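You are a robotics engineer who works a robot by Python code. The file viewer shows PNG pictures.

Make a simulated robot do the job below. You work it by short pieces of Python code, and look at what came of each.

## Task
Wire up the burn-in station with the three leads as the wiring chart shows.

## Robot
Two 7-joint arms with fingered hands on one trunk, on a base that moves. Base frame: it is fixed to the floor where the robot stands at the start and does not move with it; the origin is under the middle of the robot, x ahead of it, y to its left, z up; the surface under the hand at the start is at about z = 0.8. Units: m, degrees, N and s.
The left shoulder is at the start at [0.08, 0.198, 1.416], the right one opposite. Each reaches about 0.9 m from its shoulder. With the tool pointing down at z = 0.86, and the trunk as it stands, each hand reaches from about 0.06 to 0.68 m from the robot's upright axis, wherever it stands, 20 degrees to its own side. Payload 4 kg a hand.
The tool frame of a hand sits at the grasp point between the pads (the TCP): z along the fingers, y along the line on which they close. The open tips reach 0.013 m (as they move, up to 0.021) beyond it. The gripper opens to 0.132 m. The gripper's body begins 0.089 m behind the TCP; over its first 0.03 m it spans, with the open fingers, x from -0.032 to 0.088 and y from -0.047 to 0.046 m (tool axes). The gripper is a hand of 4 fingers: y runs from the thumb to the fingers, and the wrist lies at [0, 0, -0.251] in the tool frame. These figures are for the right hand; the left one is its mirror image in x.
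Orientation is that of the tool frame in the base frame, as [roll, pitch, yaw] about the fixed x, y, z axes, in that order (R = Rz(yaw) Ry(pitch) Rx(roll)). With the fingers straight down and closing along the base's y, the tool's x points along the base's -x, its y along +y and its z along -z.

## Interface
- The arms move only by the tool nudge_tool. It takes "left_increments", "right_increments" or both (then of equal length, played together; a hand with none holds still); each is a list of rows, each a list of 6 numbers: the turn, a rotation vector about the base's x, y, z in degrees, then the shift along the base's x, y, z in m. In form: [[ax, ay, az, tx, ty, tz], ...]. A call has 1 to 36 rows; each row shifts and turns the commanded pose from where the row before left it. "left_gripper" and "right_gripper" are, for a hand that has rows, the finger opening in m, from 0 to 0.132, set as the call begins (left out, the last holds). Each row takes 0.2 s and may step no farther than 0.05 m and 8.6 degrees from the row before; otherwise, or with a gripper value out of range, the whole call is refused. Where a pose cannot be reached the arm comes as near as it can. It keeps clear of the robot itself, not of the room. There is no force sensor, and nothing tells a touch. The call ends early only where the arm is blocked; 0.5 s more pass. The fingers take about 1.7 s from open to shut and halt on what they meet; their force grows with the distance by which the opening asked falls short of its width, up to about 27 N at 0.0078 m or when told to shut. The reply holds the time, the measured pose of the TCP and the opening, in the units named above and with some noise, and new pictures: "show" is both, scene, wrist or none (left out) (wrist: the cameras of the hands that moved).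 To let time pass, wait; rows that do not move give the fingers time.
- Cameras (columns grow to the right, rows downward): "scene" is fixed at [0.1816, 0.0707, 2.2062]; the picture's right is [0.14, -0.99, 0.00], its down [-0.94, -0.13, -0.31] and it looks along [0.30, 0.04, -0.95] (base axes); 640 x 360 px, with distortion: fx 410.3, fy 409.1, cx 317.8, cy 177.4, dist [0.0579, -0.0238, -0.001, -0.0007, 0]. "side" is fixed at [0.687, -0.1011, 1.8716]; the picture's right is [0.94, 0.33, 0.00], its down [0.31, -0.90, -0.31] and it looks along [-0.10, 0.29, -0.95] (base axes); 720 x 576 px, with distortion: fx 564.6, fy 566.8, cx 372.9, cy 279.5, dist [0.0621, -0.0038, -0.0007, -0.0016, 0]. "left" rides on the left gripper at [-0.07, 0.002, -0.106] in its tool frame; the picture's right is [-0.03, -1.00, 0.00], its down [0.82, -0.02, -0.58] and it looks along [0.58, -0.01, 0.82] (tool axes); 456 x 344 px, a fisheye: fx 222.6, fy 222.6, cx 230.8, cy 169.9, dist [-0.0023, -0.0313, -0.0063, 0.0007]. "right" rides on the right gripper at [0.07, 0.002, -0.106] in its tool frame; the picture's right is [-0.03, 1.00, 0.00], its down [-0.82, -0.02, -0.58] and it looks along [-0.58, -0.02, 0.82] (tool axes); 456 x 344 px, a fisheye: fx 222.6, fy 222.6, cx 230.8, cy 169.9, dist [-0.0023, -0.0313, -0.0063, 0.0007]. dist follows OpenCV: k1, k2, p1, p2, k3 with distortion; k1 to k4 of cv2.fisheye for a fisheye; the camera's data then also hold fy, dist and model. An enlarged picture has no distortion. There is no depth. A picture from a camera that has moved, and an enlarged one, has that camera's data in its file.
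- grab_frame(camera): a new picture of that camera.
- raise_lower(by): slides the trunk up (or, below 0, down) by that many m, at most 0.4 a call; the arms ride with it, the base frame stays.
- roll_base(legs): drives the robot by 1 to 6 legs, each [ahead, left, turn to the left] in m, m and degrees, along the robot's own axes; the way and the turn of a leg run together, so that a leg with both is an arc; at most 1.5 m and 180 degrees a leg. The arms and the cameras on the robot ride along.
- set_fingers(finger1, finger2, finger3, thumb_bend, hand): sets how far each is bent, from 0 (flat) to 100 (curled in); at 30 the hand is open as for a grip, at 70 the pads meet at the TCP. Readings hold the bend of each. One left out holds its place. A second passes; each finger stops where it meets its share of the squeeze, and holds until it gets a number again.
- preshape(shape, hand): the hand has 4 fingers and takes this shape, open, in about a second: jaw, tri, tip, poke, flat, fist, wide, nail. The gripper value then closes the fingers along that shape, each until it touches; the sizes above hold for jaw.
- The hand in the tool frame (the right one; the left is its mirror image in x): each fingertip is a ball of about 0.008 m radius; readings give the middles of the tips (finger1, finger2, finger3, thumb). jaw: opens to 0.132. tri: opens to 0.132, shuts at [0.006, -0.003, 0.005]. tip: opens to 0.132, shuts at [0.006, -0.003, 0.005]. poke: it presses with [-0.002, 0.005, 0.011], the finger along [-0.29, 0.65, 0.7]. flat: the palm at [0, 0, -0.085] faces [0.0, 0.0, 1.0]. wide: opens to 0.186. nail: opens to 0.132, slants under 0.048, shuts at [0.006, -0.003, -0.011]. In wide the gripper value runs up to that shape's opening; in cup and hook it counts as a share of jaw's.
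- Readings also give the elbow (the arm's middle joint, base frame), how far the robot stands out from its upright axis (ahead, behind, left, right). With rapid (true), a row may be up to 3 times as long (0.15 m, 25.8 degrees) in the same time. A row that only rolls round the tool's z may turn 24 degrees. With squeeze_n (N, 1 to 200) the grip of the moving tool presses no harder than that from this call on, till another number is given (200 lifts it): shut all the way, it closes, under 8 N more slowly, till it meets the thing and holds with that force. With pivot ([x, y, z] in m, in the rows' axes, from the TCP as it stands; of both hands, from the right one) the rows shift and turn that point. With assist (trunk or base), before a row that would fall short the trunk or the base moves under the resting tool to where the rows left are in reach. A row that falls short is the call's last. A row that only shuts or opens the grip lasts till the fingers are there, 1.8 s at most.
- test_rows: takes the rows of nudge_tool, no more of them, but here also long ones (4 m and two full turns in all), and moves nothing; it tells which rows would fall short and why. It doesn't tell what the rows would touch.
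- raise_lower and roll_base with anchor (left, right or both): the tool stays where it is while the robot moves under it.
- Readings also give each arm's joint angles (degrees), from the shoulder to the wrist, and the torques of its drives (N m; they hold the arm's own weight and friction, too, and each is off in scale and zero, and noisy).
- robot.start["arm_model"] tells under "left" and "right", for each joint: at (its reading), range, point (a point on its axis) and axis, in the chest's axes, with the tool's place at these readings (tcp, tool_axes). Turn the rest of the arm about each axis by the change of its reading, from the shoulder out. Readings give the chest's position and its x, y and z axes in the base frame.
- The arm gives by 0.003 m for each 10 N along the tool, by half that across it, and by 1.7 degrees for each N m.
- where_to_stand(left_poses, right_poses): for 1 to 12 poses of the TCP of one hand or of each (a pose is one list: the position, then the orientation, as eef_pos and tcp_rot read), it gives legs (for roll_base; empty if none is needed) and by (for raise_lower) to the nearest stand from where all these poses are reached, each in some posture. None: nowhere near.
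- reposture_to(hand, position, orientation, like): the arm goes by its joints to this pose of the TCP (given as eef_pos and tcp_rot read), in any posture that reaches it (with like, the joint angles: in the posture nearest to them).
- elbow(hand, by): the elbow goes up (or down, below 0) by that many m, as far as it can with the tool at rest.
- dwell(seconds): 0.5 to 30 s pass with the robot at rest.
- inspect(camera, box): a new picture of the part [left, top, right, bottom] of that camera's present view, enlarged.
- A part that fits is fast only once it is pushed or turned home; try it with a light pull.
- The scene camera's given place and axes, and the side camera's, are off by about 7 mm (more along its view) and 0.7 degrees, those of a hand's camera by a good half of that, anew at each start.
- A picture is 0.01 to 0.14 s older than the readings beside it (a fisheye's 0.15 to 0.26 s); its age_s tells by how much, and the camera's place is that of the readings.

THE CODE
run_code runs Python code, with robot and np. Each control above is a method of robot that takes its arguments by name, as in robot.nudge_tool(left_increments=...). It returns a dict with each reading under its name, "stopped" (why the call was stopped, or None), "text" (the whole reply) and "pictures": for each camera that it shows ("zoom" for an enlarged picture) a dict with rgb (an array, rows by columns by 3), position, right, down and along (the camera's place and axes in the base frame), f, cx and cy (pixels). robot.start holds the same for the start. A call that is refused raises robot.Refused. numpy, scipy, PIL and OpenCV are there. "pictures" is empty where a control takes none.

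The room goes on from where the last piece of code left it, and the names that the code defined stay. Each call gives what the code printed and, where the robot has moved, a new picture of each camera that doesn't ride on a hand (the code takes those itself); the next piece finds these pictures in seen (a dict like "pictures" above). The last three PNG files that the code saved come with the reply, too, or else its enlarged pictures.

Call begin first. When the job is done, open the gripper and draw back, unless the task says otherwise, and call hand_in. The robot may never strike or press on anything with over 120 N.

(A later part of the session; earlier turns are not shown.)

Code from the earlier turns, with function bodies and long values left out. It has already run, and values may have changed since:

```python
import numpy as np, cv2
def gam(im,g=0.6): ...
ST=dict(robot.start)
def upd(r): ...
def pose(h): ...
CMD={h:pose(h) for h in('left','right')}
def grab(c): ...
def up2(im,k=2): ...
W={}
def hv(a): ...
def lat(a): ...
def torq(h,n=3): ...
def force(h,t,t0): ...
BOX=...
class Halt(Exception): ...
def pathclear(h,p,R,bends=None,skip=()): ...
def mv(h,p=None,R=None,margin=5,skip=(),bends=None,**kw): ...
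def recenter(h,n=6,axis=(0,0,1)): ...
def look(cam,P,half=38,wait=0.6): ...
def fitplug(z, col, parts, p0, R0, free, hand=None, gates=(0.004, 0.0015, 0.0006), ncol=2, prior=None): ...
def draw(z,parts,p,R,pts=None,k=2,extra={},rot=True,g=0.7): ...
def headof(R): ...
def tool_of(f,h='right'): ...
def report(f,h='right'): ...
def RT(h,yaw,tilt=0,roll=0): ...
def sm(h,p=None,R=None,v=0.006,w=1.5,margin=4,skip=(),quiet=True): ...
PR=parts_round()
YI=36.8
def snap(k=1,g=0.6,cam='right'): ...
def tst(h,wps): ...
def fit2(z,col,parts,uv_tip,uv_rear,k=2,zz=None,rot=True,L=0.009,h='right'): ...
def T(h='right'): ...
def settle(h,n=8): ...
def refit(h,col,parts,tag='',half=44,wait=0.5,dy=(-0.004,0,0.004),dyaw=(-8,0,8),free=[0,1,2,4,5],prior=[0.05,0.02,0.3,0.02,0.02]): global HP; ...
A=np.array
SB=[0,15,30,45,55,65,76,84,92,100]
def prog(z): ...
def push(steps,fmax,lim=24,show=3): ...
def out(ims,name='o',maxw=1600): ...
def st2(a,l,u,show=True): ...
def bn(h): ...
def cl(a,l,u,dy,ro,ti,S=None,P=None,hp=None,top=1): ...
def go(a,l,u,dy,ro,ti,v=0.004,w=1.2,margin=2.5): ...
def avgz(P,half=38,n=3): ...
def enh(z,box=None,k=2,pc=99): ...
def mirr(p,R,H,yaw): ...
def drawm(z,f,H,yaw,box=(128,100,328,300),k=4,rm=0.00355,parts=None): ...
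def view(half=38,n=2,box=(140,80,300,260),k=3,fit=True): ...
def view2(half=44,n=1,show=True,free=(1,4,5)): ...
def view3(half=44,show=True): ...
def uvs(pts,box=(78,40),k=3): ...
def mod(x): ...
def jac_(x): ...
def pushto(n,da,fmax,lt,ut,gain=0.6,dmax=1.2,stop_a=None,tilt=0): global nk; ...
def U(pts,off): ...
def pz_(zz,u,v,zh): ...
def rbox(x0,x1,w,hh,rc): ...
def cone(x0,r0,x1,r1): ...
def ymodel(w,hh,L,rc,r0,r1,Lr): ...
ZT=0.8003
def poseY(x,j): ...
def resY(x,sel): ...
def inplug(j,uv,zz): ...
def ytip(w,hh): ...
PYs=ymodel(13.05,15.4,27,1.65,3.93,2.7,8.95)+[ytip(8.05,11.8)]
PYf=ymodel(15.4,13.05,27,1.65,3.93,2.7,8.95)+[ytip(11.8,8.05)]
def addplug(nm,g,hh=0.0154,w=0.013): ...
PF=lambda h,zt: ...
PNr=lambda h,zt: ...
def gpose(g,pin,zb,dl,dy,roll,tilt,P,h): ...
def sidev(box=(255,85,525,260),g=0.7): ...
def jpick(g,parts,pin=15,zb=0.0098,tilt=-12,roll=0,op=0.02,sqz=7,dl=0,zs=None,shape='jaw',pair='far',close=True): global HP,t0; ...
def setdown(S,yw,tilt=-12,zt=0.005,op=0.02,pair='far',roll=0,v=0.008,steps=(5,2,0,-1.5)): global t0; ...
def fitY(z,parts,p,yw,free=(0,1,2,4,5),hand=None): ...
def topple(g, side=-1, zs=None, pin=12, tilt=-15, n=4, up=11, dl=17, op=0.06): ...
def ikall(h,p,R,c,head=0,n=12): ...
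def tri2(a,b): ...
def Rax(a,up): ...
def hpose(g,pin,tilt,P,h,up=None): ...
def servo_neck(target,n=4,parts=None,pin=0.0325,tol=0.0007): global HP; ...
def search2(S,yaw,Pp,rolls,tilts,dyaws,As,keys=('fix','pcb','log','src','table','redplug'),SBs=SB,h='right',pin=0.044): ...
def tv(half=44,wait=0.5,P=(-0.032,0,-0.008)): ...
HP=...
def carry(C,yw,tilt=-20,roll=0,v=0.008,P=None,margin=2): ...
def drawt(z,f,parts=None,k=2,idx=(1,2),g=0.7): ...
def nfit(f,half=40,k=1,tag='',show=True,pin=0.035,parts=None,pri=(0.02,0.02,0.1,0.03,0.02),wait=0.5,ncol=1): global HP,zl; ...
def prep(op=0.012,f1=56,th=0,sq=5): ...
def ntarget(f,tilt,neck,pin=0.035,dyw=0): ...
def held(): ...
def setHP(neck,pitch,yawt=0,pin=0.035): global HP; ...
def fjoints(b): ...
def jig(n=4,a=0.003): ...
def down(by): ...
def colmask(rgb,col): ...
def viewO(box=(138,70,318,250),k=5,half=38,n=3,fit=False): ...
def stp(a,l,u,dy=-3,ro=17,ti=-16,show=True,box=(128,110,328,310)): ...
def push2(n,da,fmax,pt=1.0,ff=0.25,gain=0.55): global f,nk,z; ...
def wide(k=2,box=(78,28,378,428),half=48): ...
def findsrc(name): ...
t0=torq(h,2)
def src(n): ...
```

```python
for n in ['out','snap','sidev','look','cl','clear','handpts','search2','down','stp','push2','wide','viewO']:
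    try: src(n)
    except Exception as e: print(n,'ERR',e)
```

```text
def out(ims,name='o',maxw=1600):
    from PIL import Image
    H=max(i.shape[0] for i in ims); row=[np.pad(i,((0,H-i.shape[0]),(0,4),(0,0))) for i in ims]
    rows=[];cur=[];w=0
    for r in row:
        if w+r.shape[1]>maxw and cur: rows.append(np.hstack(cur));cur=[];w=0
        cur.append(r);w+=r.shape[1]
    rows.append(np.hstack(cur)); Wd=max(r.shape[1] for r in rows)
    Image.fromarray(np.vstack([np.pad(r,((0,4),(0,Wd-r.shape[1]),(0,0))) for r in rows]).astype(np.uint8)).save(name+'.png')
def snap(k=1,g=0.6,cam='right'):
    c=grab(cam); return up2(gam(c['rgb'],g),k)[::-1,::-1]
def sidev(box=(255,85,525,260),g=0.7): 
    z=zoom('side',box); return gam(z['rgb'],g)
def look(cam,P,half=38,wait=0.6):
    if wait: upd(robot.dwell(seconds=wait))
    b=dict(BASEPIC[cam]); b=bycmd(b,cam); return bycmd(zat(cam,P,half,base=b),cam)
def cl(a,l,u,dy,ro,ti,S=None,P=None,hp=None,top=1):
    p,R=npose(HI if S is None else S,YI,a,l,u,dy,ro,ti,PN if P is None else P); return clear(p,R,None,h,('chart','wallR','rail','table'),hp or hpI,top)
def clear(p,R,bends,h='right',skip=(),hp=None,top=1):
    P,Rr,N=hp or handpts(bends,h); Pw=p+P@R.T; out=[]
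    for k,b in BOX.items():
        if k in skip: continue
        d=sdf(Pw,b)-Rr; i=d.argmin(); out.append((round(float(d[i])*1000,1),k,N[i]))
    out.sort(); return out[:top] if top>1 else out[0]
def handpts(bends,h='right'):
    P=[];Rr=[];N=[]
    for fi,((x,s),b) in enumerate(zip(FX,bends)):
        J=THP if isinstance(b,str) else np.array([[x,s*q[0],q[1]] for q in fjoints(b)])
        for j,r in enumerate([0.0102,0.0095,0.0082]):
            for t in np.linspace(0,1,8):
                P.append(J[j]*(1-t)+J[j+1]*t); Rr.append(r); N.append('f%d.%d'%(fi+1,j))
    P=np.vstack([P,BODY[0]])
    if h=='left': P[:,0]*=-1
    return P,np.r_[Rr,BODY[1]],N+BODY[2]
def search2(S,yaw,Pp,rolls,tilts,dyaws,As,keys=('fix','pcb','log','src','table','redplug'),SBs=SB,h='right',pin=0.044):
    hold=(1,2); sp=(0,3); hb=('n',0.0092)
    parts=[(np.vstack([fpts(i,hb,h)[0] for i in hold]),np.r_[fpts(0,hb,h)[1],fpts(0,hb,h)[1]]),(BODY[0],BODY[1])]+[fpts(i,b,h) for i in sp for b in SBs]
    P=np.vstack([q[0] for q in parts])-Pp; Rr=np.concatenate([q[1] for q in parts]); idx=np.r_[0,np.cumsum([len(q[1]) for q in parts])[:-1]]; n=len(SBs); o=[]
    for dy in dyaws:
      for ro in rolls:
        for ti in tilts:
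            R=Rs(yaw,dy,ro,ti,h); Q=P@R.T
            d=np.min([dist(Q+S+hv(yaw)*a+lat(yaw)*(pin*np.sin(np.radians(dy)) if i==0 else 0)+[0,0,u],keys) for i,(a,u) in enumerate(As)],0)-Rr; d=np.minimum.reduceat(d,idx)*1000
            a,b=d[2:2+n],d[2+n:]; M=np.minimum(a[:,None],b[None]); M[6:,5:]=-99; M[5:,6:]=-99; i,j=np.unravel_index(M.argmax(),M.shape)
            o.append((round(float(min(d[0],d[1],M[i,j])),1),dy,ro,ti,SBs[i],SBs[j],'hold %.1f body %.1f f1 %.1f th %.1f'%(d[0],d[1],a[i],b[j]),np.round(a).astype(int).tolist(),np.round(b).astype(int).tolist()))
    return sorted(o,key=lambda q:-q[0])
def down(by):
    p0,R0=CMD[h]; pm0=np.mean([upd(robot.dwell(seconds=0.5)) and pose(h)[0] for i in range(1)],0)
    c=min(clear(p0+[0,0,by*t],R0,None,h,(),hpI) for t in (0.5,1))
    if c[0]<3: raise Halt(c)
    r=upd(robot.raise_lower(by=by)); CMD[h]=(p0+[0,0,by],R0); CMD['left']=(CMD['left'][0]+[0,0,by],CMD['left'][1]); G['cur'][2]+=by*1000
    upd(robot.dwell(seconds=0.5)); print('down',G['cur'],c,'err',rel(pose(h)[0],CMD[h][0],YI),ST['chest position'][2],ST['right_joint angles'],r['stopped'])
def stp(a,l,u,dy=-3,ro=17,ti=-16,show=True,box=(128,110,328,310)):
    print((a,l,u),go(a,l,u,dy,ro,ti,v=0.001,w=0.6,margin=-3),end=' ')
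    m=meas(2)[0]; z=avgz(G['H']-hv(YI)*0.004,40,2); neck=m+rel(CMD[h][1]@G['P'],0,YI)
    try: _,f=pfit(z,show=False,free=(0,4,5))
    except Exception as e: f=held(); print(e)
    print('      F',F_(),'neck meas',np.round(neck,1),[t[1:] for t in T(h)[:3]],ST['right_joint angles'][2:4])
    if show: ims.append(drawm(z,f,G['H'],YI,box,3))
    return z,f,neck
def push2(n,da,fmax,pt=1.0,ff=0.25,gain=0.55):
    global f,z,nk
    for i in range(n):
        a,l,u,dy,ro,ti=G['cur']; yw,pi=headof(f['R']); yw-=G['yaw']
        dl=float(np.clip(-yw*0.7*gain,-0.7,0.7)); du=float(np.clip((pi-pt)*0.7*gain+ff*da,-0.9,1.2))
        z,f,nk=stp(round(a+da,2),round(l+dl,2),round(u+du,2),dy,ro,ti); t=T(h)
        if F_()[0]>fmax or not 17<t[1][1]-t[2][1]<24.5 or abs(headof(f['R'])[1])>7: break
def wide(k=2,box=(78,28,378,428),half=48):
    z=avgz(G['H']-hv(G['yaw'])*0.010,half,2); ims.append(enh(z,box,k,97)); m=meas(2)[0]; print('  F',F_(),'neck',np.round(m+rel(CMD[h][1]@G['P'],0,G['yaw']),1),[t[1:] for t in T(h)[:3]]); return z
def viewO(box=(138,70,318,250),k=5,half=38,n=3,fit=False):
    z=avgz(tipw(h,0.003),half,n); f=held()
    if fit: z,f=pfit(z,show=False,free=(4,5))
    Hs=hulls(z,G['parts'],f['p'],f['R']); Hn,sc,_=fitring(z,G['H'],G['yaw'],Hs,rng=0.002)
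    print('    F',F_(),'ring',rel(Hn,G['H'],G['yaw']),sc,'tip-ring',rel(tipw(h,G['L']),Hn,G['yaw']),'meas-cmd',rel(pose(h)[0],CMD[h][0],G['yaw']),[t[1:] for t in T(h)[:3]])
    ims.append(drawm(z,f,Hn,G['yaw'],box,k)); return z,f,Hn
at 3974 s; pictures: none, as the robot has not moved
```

```python
for n in ['recenter','settle','T','meas','rel','tst','ikm','servo_neck','Rplug','headof','tipw','pathclear','colmask','force','torq','sync']:
    try: src(n)
    except Exception as e: print(n,'ERR',e)
for nm,P in (('PYf',PYf),('PYs',PYs),('PR',PR)):
    print(nm,[(np.round(q.min(0)*1000,1).tolist(),np.round(q.max(0)*1000,1).tolist()) for q in P])
print(PF('left',-0.011),PNr('left',-0.011),PF('right',-0.011),PNr('right',-0.011))
print(RT('left',0),RT('right',0),hv(0),lat(0))
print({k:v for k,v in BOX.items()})
```

```text
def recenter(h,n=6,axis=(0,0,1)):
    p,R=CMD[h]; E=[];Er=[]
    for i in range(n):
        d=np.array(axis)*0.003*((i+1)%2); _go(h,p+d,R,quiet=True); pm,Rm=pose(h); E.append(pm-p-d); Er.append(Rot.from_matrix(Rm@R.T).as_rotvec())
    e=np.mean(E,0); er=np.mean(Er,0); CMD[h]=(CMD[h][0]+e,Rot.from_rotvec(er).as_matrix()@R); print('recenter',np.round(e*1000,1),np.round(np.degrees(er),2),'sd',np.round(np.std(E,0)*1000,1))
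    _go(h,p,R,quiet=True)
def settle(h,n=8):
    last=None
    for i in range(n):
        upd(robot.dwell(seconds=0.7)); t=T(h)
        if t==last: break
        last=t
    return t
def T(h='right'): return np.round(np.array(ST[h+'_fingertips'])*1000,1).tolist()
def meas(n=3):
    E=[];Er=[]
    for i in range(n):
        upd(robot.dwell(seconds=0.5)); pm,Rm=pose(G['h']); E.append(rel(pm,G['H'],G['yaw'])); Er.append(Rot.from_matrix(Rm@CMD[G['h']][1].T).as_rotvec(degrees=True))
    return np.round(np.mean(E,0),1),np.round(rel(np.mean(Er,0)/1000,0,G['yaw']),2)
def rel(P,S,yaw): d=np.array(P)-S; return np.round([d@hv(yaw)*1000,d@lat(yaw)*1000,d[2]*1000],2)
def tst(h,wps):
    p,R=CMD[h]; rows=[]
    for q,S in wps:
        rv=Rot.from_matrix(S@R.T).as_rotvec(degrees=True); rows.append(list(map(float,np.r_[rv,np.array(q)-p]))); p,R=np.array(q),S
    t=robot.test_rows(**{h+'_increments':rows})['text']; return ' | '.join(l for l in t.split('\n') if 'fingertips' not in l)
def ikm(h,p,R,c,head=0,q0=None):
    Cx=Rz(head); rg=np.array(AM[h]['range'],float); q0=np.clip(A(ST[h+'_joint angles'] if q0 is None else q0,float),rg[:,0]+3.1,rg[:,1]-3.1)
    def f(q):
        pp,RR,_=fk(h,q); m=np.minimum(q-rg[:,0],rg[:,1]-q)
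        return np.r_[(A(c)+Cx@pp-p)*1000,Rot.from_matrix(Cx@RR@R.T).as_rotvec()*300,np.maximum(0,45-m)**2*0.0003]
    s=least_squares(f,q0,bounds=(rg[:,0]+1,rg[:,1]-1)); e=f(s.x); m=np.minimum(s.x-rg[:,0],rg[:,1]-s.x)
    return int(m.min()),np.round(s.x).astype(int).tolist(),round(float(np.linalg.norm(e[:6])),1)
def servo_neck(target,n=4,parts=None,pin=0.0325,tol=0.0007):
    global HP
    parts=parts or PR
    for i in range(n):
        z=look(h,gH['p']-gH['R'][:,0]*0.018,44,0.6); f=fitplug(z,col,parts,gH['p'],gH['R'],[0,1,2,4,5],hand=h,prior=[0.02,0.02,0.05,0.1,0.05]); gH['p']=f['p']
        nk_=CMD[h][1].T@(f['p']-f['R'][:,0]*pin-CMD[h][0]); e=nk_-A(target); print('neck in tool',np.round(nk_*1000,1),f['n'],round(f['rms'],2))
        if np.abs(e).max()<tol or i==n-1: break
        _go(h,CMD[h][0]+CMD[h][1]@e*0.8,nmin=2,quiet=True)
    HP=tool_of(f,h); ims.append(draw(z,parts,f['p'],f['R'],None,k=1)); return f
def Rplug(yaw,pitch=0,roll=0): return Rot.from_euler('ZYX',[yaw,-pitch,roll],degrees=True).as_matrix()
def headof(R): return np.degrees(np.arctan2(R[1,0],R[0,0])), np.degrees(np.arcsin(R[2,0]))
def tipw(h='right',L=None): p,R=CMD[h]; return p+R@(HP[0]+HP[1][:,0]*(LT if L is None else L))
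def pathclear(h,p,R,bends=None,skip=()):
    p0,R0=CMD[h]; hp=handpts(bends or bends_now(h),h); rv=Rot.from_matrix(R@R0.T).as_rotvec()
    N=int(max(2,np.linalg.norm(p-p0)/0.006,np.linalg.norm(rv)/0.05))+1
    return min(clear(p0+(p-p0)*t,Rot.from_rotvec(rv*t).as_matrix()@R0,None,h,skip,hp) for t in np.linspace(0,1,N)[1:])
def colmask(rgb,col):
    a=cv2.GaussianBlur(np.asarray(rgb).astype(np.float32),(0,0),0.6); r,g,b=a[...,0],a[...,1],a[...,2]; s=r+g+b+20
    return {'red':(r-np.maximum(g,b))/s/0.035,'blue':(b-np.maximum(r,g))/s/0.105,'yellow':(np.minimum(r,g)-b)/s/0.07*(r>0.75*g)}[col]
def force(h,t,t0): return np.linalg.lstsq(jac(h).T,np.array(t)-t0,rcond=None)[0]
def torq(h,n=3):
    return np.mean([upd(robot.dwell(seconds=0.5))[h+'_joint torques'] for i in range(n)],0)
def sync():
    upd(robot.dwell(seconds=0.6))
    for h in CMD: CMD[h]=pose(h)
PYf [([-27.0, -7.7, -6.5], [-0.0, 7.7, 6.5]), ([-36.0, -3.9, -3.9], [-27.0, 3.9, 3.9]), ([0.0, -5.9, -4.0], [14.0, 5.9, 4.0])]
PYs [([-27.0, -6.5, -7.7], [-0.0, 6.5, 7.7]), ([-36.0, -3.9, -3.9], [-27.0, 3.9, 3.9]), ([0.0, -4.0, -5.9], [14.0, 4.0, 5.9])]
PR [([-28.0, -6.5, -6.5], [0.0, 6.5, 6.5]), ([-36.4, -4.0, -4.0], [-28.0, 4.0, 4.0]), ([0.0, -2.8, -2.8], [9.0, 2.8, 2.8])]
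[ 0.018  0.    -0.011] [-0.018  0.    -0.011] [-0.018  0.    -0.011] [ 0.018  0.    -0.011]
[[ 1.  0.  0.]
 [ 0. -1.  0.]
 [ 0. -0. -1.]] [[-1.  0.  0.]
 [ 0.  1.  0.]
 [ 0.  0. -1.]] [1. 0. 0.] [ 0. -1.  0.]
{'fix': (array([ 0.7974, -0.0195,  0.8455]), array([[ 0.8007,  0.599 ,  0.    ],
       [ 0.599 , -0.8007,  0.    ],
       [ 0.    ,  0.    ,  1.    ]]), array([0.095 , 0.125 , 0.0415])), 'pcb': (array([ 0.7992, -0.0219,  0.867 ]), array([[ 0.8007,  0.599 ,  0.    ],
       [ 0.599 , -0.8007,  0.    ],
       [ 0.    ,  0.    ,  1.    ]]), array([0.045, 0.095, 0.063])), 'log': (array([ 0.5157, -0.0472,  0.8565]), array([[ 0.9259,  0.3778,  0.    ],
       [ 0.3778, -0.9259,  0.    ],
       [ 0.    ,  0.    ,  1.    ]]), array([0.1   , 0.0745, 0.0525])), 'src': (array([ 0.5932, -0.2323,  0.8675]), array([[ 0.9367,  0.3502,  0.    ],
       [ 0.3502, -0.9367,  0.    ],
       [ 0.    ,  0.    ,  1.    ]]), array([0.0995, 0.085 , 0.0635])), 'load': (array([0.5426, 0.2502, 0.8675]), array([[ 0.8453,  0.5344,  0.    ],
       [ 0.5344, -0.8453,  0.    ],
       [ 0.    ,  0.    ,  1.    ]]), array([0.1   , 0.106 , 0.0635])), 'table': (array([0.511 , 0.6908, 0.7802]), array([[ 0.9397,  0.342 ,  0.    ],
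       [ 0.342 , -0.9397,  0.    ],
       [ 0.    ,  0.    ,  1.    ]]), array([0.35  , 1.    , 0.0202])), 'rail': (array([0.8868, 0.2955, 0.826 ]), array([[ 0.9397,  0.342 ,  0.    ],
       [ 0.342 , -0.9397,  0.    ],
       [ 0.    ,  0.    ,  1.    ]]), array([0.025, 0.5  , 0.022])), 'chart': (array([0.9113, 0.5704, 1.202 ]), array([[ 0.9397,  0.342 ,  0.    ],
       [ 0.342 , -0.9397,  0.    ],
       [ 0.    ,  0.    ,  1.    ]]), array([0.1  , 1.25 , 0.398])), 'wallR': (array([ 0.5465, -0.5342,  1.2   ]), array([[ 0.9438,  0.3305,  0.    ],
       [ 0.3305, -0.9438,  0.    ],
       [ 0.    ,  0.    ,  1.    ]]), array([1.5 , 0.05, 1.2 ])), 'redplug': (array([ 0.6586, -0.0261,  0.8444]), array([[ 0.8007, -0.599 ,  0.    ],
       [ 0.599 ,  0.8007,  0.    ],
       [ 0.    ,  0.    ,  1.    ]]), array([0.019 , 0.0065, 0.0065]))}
at 3974 s; pictures: none, as the robot has not moved
```

```python
ims=[]
c=grab('scene'); ims.append(up2(gam(c['rgb'],0.7),2))
out(ims,'o1')
ims=[]
c=grab('side'); ims.append(up2(gam(c['rgb'],0.7),2))
out(ims,'o2')
ims=[snap(2,0.6,'left'),]
out(ims,'o3')
print(pose('left'),pose('right'))
```

```text
(array([0.357 , 0.4017, 0.8729]), array([[ 0.9799,  0.1821, -0.0809],
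       [ 0.1816, -0.9833, -0.0132],
       [-0.0819, -0.0017, -0.9966]])) (array([ 0.4708, -0.129 ,  1.049 ]), array([[-0.9245, -0.1731,  0.3396],
       [-0.1614,  0.9849,  0.0628],
       [-0.3453,  0.0033, -0.9385]]))
at 3974 s; pictures: o1.png, o2.png, o3.png
```

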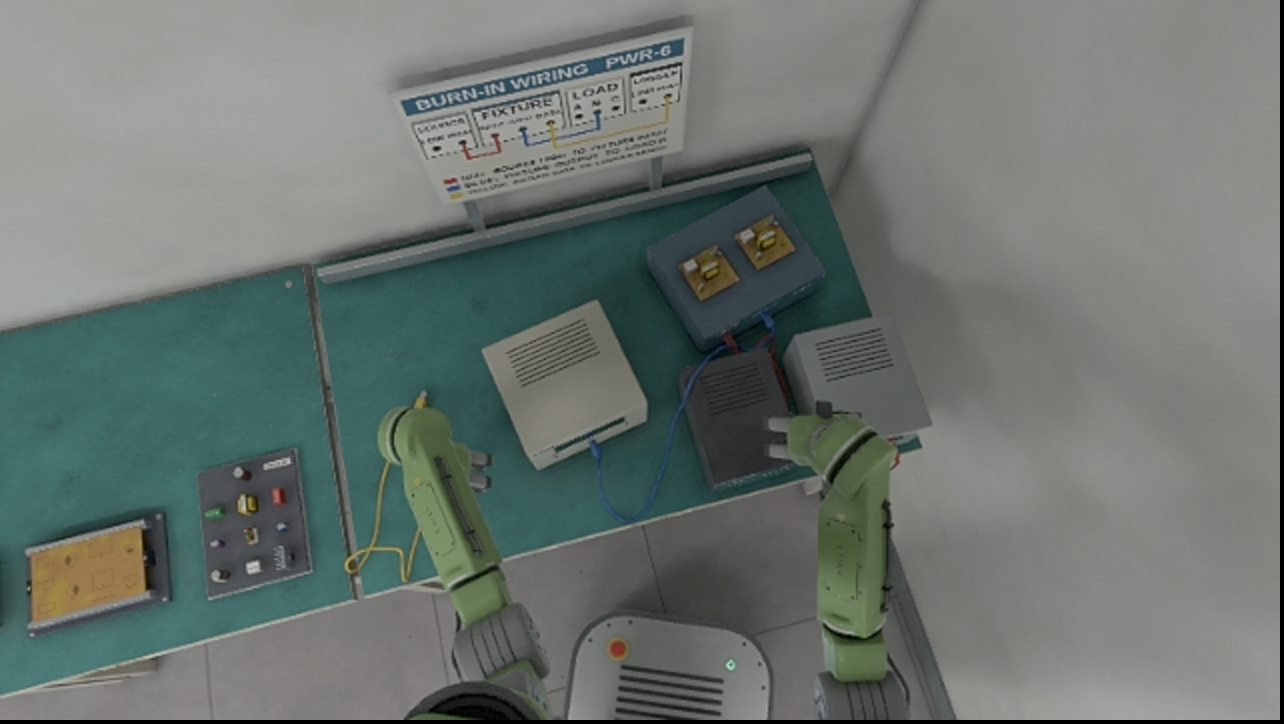

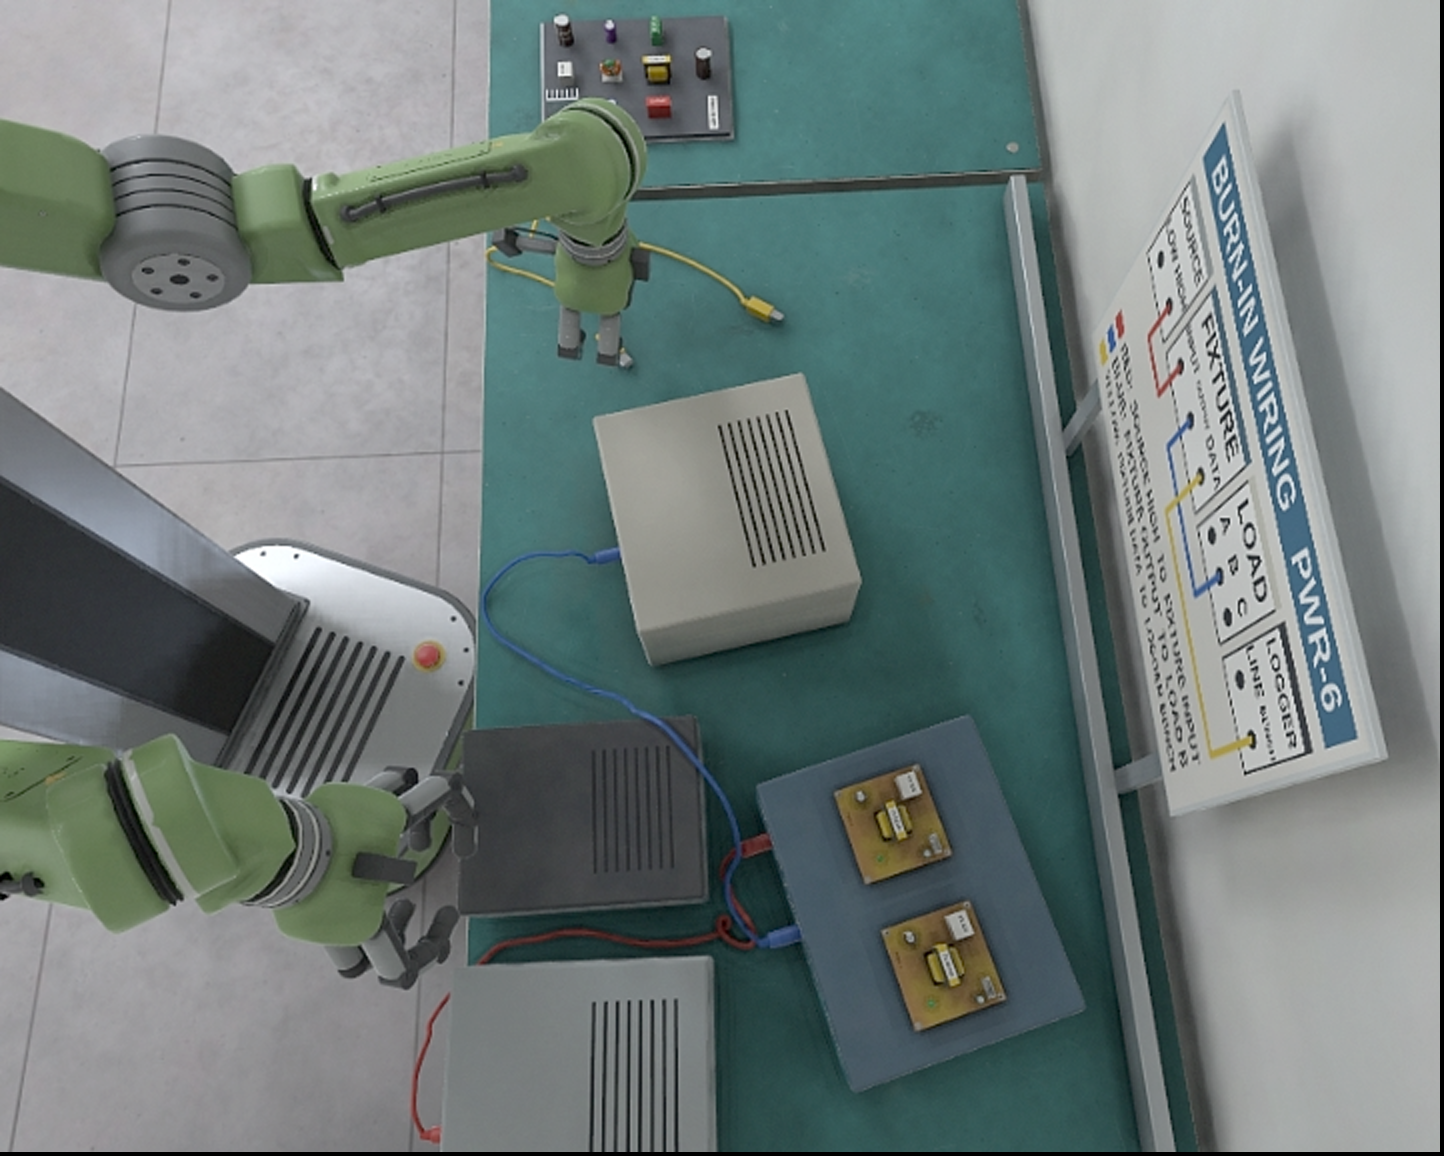

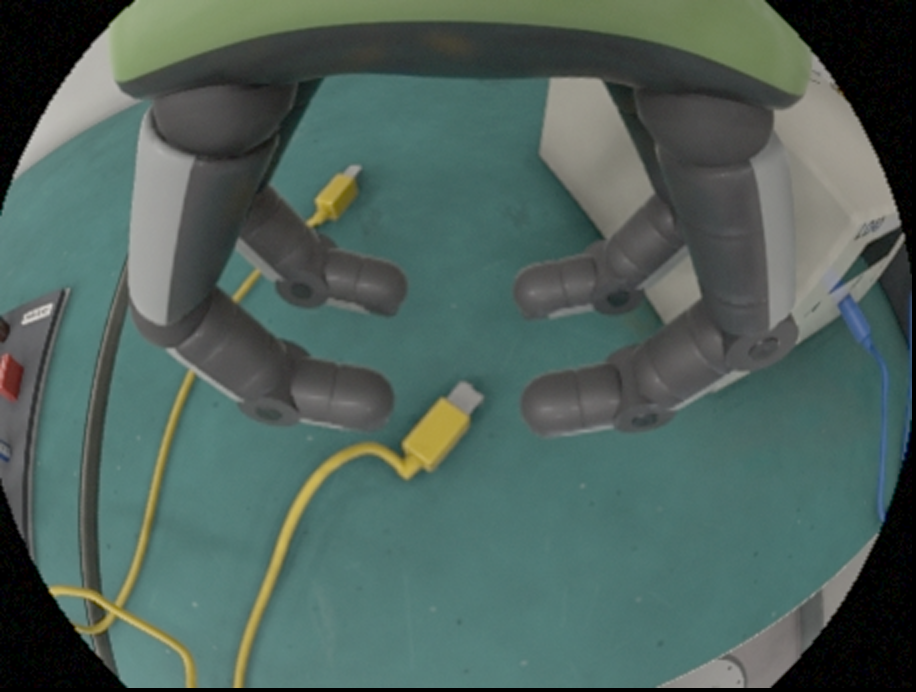

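```python
src('fjoints'); src('fpts'); src('bends_now'); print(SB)
D=W['DATA']
for pin in (18,22,32):
    o=search2(D,YI,PF('right',-0.011),(0,10),(-15,-10,-5,0),(0,),[(-(pin+19)*0.001,0.0),(-pin*0.001,0.0),(-(pin+19)*0.001,0.03)])
    print('pin',pin)
    for q in o: print('   ',q)
```

```text
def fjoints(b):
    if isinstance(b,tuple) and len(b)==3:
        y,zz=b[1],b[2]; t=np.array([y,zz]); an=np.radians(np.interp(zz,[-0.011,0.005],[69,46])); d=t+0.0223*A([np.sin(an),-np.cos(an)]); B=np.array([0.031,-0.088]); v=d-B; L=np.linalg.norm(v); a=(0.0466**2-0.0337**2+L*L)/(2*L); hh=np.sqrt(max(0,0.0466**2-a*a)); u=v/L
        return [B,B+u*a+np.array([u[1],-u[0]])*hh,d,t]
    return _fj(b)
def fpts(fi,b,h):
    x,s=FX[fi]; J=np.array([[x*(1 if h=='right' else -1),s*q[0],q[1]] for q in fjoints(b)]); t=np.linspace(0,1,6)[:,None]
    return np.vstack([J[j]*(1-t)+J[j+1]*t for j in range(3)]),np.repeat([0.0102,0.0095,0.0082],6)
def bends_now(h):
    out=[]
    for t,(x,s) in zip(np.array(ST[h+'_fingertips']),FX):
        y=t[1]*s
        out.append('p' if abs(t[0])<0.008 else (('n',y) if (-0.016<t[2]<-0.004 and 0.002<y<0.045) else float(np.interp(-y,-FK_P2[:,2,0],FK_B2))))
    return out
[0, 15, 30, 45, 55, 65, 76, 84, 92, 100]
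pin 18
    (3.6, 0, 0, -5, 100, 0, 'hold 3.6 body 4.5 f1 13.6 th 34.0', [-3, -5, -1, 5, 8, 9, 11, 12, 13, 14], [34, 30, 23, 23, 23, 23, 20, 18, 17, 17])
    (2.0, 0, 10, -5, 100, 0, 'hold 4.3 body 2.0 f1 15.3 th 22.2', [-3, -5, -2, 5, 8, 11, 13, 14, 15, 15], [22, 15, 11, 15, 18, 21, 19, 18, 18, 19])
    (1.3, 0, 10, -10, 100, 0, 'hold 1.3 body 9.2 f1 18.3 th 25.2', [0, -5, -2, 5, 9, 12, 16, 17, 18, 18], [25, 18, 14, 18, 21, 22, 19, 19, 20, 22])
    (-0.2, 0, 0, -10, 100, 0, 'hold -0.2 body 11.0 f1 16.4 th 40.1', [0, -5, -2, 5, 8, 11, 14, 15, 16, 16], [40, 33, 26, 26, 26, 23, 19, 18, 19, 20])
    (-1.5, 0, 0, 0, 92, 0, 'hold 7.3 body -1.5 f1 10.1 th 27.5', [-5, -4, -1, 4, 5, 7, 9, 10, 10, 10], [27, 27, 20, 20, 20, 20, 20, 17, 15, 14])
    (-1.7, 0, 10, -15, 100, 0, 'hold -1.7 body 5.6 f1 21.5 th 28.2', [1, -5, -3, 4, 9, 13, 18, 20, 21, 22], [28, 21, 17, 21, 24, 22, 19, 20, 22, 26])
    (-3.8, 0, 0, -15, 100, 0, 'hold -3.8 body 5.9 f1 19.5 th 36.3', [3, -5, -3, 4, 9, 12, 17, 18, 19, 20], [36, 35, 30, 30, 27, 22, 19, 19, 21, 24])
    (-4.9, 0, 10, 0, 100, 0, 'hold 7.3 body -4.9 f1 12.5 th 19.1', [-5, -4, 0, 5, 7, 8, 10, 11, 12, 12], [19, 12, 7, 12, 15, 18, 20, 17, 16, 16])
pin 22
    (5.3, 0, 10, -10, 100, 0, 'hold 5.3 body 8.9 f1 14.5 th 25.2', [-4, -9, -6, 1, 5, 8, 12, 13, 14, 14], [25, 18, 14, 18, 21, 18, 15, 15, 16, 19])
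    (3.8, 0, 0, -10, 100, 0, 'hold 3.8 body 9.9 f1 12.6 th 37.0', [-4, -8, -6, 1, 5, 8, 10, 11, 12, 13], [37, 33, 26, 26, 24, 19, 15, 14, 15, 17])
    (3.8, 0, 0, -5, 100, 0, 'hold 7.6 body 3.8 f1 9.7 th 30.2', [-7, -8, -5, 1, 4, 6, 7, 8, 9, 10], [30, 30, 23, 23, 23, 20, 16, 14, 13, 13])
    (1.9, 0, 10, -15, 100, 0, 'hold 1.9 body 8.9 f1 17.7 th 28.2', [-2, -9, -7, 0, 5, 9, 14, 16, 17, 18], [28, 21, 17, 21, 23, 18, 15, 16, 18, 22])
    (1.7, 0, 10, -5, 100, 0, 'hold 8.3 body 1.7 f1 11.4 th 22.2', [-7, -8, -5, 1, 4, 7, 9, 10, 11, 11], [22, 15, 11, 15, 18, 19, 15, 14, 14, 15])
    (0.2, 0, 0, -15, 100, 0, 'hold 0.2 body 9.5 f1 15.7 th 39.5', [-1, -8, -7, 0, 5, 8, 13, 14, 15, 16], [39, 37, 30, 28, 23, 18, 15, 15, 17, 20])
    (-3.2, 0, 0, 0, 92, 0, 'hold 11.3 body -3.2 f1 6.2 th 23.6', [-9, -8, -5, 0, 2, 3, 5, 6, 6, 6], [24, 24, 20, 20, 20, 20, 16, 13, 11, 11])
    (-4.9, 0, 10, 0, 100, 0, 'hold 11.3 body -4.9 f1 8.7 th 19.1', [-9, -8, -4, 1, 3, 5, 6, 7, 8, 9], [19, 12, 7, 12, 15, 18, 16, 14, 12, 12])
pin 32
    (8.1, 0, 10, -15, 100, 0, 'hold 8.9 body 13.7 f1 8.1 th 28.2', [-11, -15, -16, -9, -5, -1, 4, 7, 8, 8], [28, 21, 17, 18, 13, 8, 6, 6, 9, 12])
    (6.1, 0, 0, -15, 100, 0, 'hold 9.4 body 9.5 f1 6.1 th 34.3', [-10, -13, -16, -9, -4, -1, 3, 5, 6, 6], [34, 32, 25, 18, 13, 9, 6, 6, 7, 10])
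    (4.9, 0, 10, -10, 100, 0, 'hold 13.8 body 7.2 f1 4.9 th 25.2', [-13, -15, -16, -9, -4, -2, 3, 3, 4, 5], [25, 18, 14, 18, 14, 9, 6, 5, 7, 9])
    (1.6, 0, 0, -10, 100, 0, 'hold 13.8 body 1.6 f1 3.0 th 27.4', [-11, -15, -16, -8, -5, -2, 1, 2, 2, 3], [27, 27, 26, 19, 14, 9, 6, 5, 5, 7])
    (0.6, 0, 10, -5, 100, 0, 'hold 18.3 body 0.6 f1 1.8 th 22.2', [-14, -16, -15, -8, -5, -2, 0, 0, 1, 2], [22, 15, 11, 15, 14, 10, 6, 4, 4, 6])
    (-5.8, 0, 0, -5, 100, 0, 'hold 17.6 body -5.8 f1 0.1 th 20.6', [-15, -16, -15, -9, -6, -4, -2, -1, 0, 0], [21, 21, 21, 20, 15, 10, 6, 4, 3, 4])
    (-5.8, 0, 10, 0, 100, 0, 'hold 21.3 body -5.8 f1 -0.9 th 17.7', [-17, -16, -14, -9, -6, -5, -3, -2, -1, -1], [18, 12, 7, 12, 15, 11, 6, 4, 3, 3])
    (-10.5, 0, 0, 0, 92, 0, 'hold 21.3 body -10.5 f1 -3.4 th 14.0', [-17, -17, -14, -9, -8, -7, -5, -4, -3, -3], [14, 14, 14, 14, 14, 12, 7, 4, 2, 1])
at 3974 s; pictures: none, as the robot has not moved
```

```python
ims=[]; h='left'; col='yellow'
print(CMD['left'][0],T(h))
z=look(h,A([0.37,0.39,0.807]),44,0.5); ims.append(draw(z,None,None,None,k=2)); out(ims)
```

```text
[0.36 0.4  0.87] [[-17.9, 23.2, -10.0], [18.0, 23.2, -10.9], [18.1, -22.7, -11.0], [-17.6, -23.6, -11.3]]
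at 3974 s; pictures: scene, side, o.png
```

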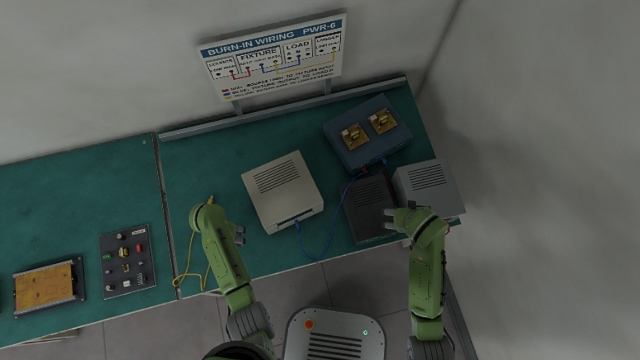

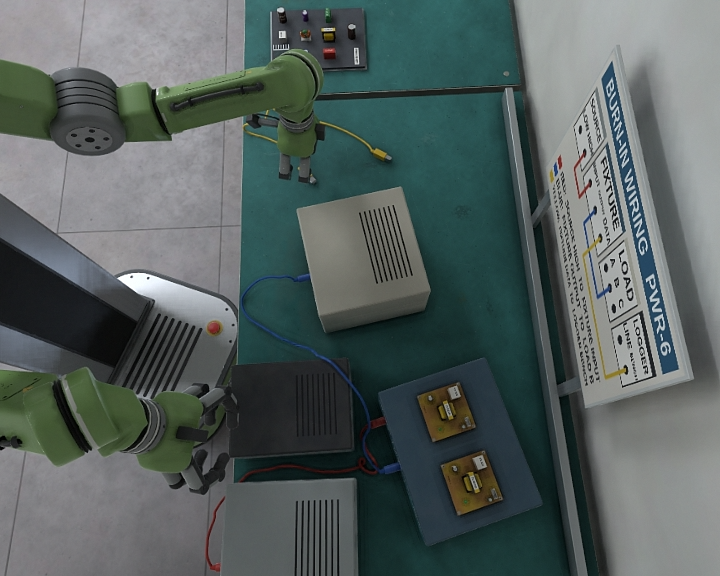

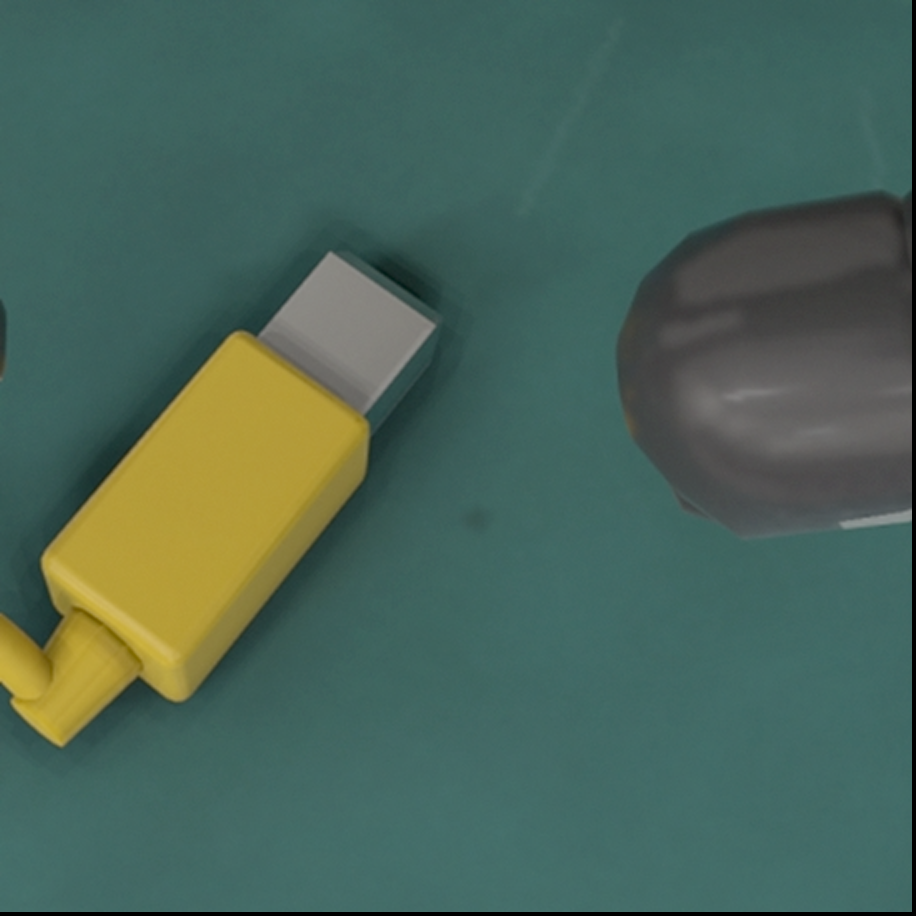

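```python
ims=[]
g=fit2(z,col,PYf,(392,297),(38,722),zz=ZT+0.0065,L=0.014,h='left')
ims.append(draw(z,PYf,g['p'],g['R'],g['pts'],k=1))
for pin in (14,):
    p,R=gpose(g,pin,ZT+0.0085,0,0,0,-14,PF(h,-0.011),h); print(p,pathclear(h,p+[0,0,0.02],R),tst(h,[(p+[0,0,0.02],R),(p,R)]))
out(ims)
```

```text
[0.3706 0.4021 0.8068] -26.0 357 0.29
[0.3399 0.4171 0.8025] (20.3, 'table', 'f2.2') every row is in reach
at 3974 s; pictures: scene, side, o.png
```

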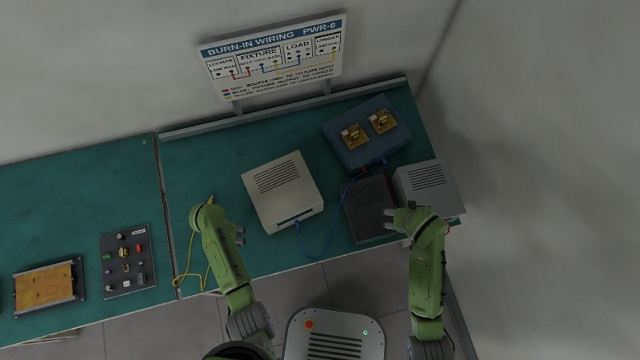

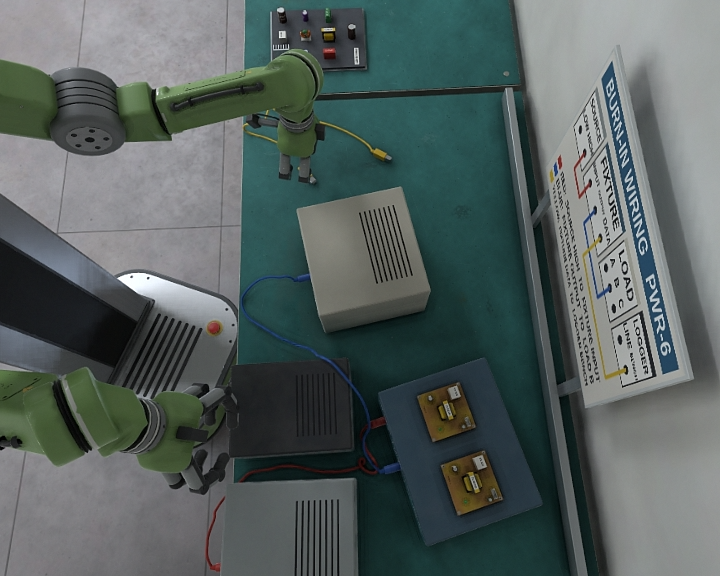

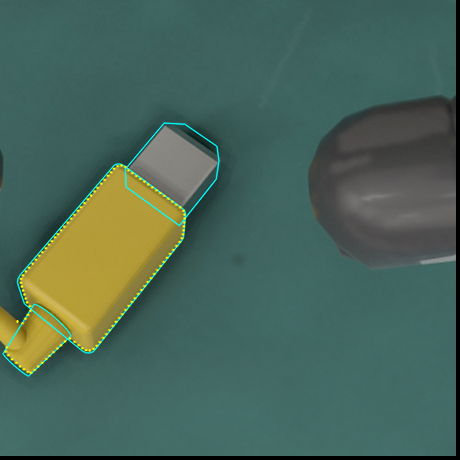

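```python
def ypick(g,parts,pin=14,zb=0.0085,tilt=-14,roll=0,zs=None,P=None,hover=0.02):
    global HP,t0
    zs=ZT if zs is None else zs; P=PF(h,-0.011) if P is None else P
    p,R=gpose(g,pin,zs+zb,0,0,roll,tilt,P,h); mv(h,p+[0,0,hover],R,quiet=True,margin=2); recenter(h,4)
    z=look(h,g['p']-g['R'][:,0]*0.012,44,0.5); g=fitplug(z,col,parts,g['p'],g['R'],[0,1,5],hand=h); print(np.round(g['p'],4),round(headof(g['R'])[0],1),g['n'],round(g['rms'],2))
    g2=fitplug(z,col,parts,g['p'],g['R'],[0,1,2,4,5],hand=h); print('   free z',np.round(g2['p'],4),np.round(headof(g2['R']),1),g2['n'],round(g2['rms'],2))
    ims.append(draw(z,parts,g['p'],g['R'],g['pts'],k=1))
    if g['n']<150 or g['rms']>0.33: out(ims); raise Halt('poor fit')
    p,R=gpose(g,pin,zs+zb,0,0,roll,tilt,P,h); t0=torq(h,1)
    mv(h,p+[0,0,0.006],R,margin=0,step=0.008,quiet=True); mv(h,p,R,margin=-3,step=0.003,quiet=True); print(np.round(force(h,torq(h,1),t0),1))
    z=look(h,g['p']-g['R'][:,0]*0.012,56,0); f=fitplug(z,col,parts,g['p'],g['R'],[0,1,2,5],hand=h); report(f,h); HP=tool_of(f,h); ims.append(drawt(z,f,parts,k=1))
    return f
ims=[]
f=ypick(g,PYf,pin=14); ims.append(snap(1,0.6,h)); out(ims)
```

```text
recenter [-1.8  2.3  3.4] [-0.07 -0.02  0.45] sd [0.6 0.7 0.7]
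[0.3709 0.4054 0.8068] -25.5 529 0.1
   free z [0.3712 0.4053 0.8066] [-25.5   2.6] 529 0.09
[-0.5  0.2 -2.6]
  in tool: front mm [ 32.63   0.78 -11.71] axis [ 0.961 -0.139 -0.24 ] pitch(up+) 13.9 n 450 rms 0.09
at 3982 s; pictures: scene, side, o.png
```

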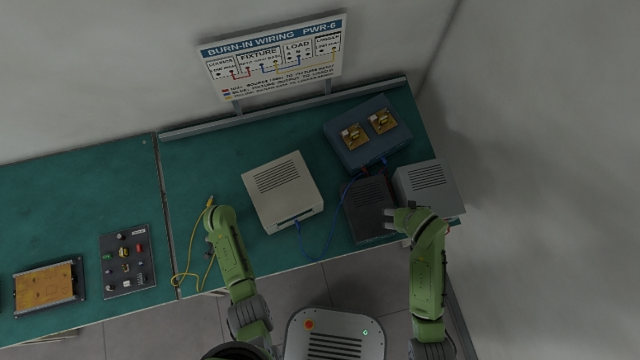

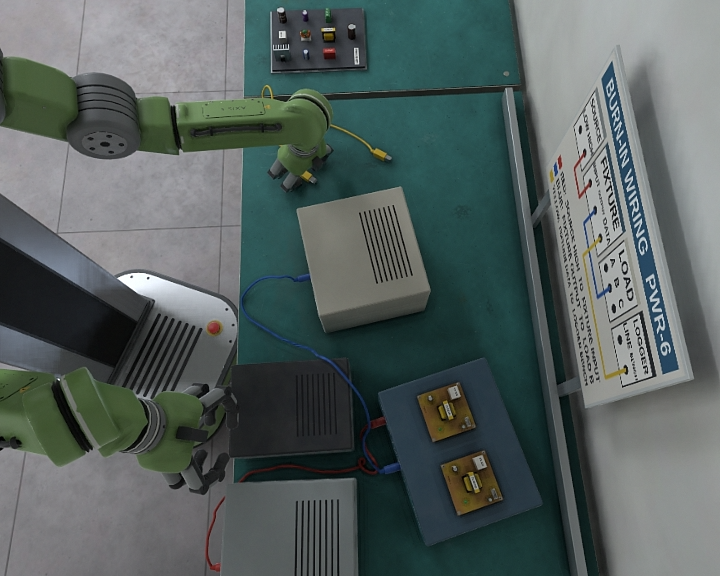

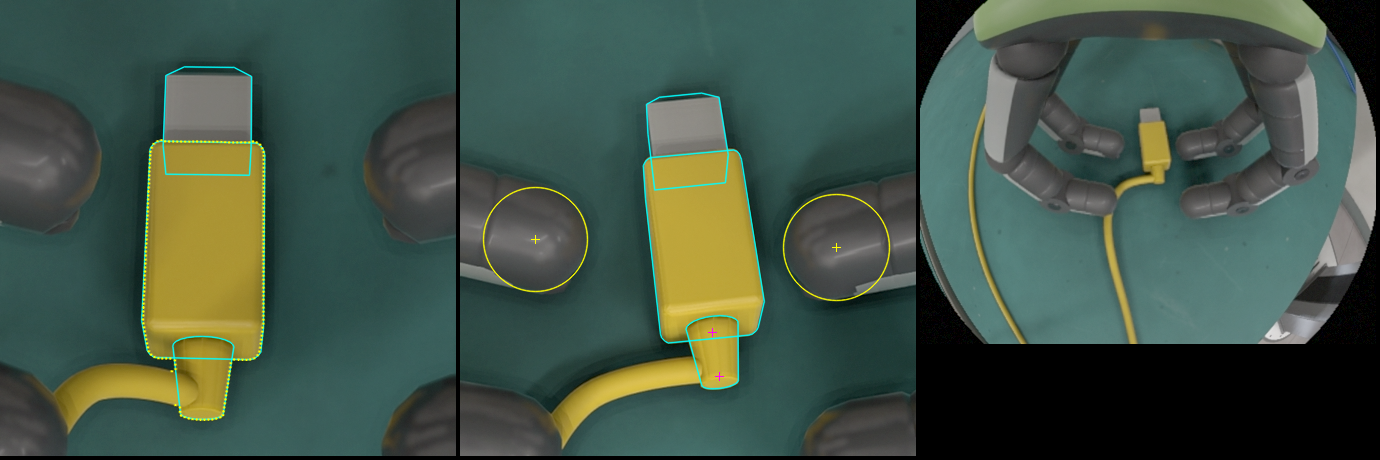

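```python
for b in (0,10,15,30,45,55,65,70,76,84,92,100):
    print(b,np.round(np.array(fjoints(b))*1000,1).tolist())
print(np.round(np.array(fjoints(('n',0.016)))*1000,1).tolist())
print({k:v for k,v in ST.items() if 'bend' in k or 'finger' in k or 'grip' in k})
```

```text
0 [[31.0, -88.0], [70.0, -61.0], [94.0, -35.0], [103.0, -12.0]]
10 [[31.0, -88.0], [68.0, -57.0], [87.3, -29.0], [94.3, -5.3]]
15 [[31.0, -88.0], [67.0, -55.0], [84.0, -26.0], [90.0, -2.0]]
30 [[31.0, -88.0], [60.0, -49.0], [72.0, -18.0], [74.0, 5.0]]
45 [[31.0, -88.0], [52.5, -45.1], [54.0, -14.6], [48.7, 5.0]]
55 [[31.0, -88.0], [47.5, -42.6], [42.0, -12.3], [31.9, 5.0]]
65 [[31.0, -88.0], [42.5, -40.0], [30.0, -10.0], [15.0, 5.0]]
70 [[31.0, -88.0], [39.5, -40.5], [24.0, -10.5], [8.0, 5.0]]
76 [[31.0, -88.0], [36.0, -41.0], [16.0, -14.0], [-2.2, -2.1]]
84 [[31.0, -88.0], [33.0, -41.0], [9.0, -18.0], [-13.0, -14.5]]
92 [[31.0, -88.0], [30.0, -41.0], [1.0, -24.0], [-20.0, -29.0]]
100 [[31.0, -88.0], [28.0, -41.0], [-4.0, -31.0], [-22.6, -43.9]]
[[31.0, -88.0], [54.4, -47.7], [36.8, -19.0], [16.0, -11.0]]
{'left_grip_width': 0.0303, 'left_bend': [66.0, 66.0, 66.0, 50.0], 'left_fingertips': [[-0.0179, 0.0232, -0.01], [0.018, 0.0232, -0.0109], [0.0181, -0.0227, -0.011], [-0.0176, -0.0236, -0.0113]], 'right_grip_width': 0.0293, 'right_bend': [66.0, 66.0, 66.0, 50.0], 'right_fingertips': [[0.0179, 0.0232, -0.0102], [-0.0184, 0.0226, -0.0113], [-0.0174, -0.0225, -0.0109], [0.0192, -0.0233, -0.0112]]}
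at 3982 s; pictures: none, as the robot has not moved
```

```python
ims=[]
p,R=gpose(f,16,ZT+0.0085,0,0,0,-14,PF(h,-0.011),h); mv(h,p,R,margin=-3,step=0.003,ang=2,quiet=True)
z=look(h,f['p']-f['R'][:,0]*0.012,56,0.5); f=fitplug(z,col,PYf,f['p'],f['R'],[0,1,2,5],hand=h); report(f,h); HP=tool_of(f,h); ims.append(drawt(z,f,PYf,k=1))
upd(robot.nudge_tool(left_increments=[[0]*6],left_gripper=0.0,squeeze_n=15)); print(settle(h))
z,f=refit(h,col,PYf,'closed',dy=(0,),dyaw=(0,),half=56)
sm(h,CMD[h][0]+[0,0,0.025],v=0.003,margin=-5)
z,f=refit(h,col,PYf,'lifted',dy=(0,),dyaw=(0,),half=56)
ims.append(snap(1,0.6,h)); out(ims)
```

```text
in tool: front mm [ 33.4    0.15 -11.52] axis [ 0.958 -0.158 -0.239] pitch(up+) 13.8 n 446 rms 0.08
[[-17.8, 3.7, -9.0], [17.6, 15.3, -12.2], [17.9, -12.0, -11.5], [-17.5, -5.7, -9.9]]
closed  in tool: front mm [ 30.26   0.6  -13.12] axis [ 0.953 -0.075 -0.294] pitch(up+) 17.1 n 235 rms 0.10
     pz (np.float64(-9.35), np.float64(12.9)) tips [[17.6, 15.3, -12.2], [17.9, -12.0, -11.5]]
lifted  in tool: front mm [ 30.23   0.62 -13.27] axis [ 0.953 -0.069 -0.295] pitch(up+) 17.2 n 234 rms 0.11
     pz (np.float64(-9.48), np.float64(12.8)) tips [[17.6, 15.3, -12.2], [17.9, -12.0, -11.5]]
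at 3991 s; pictures: scene, side, o.png
```

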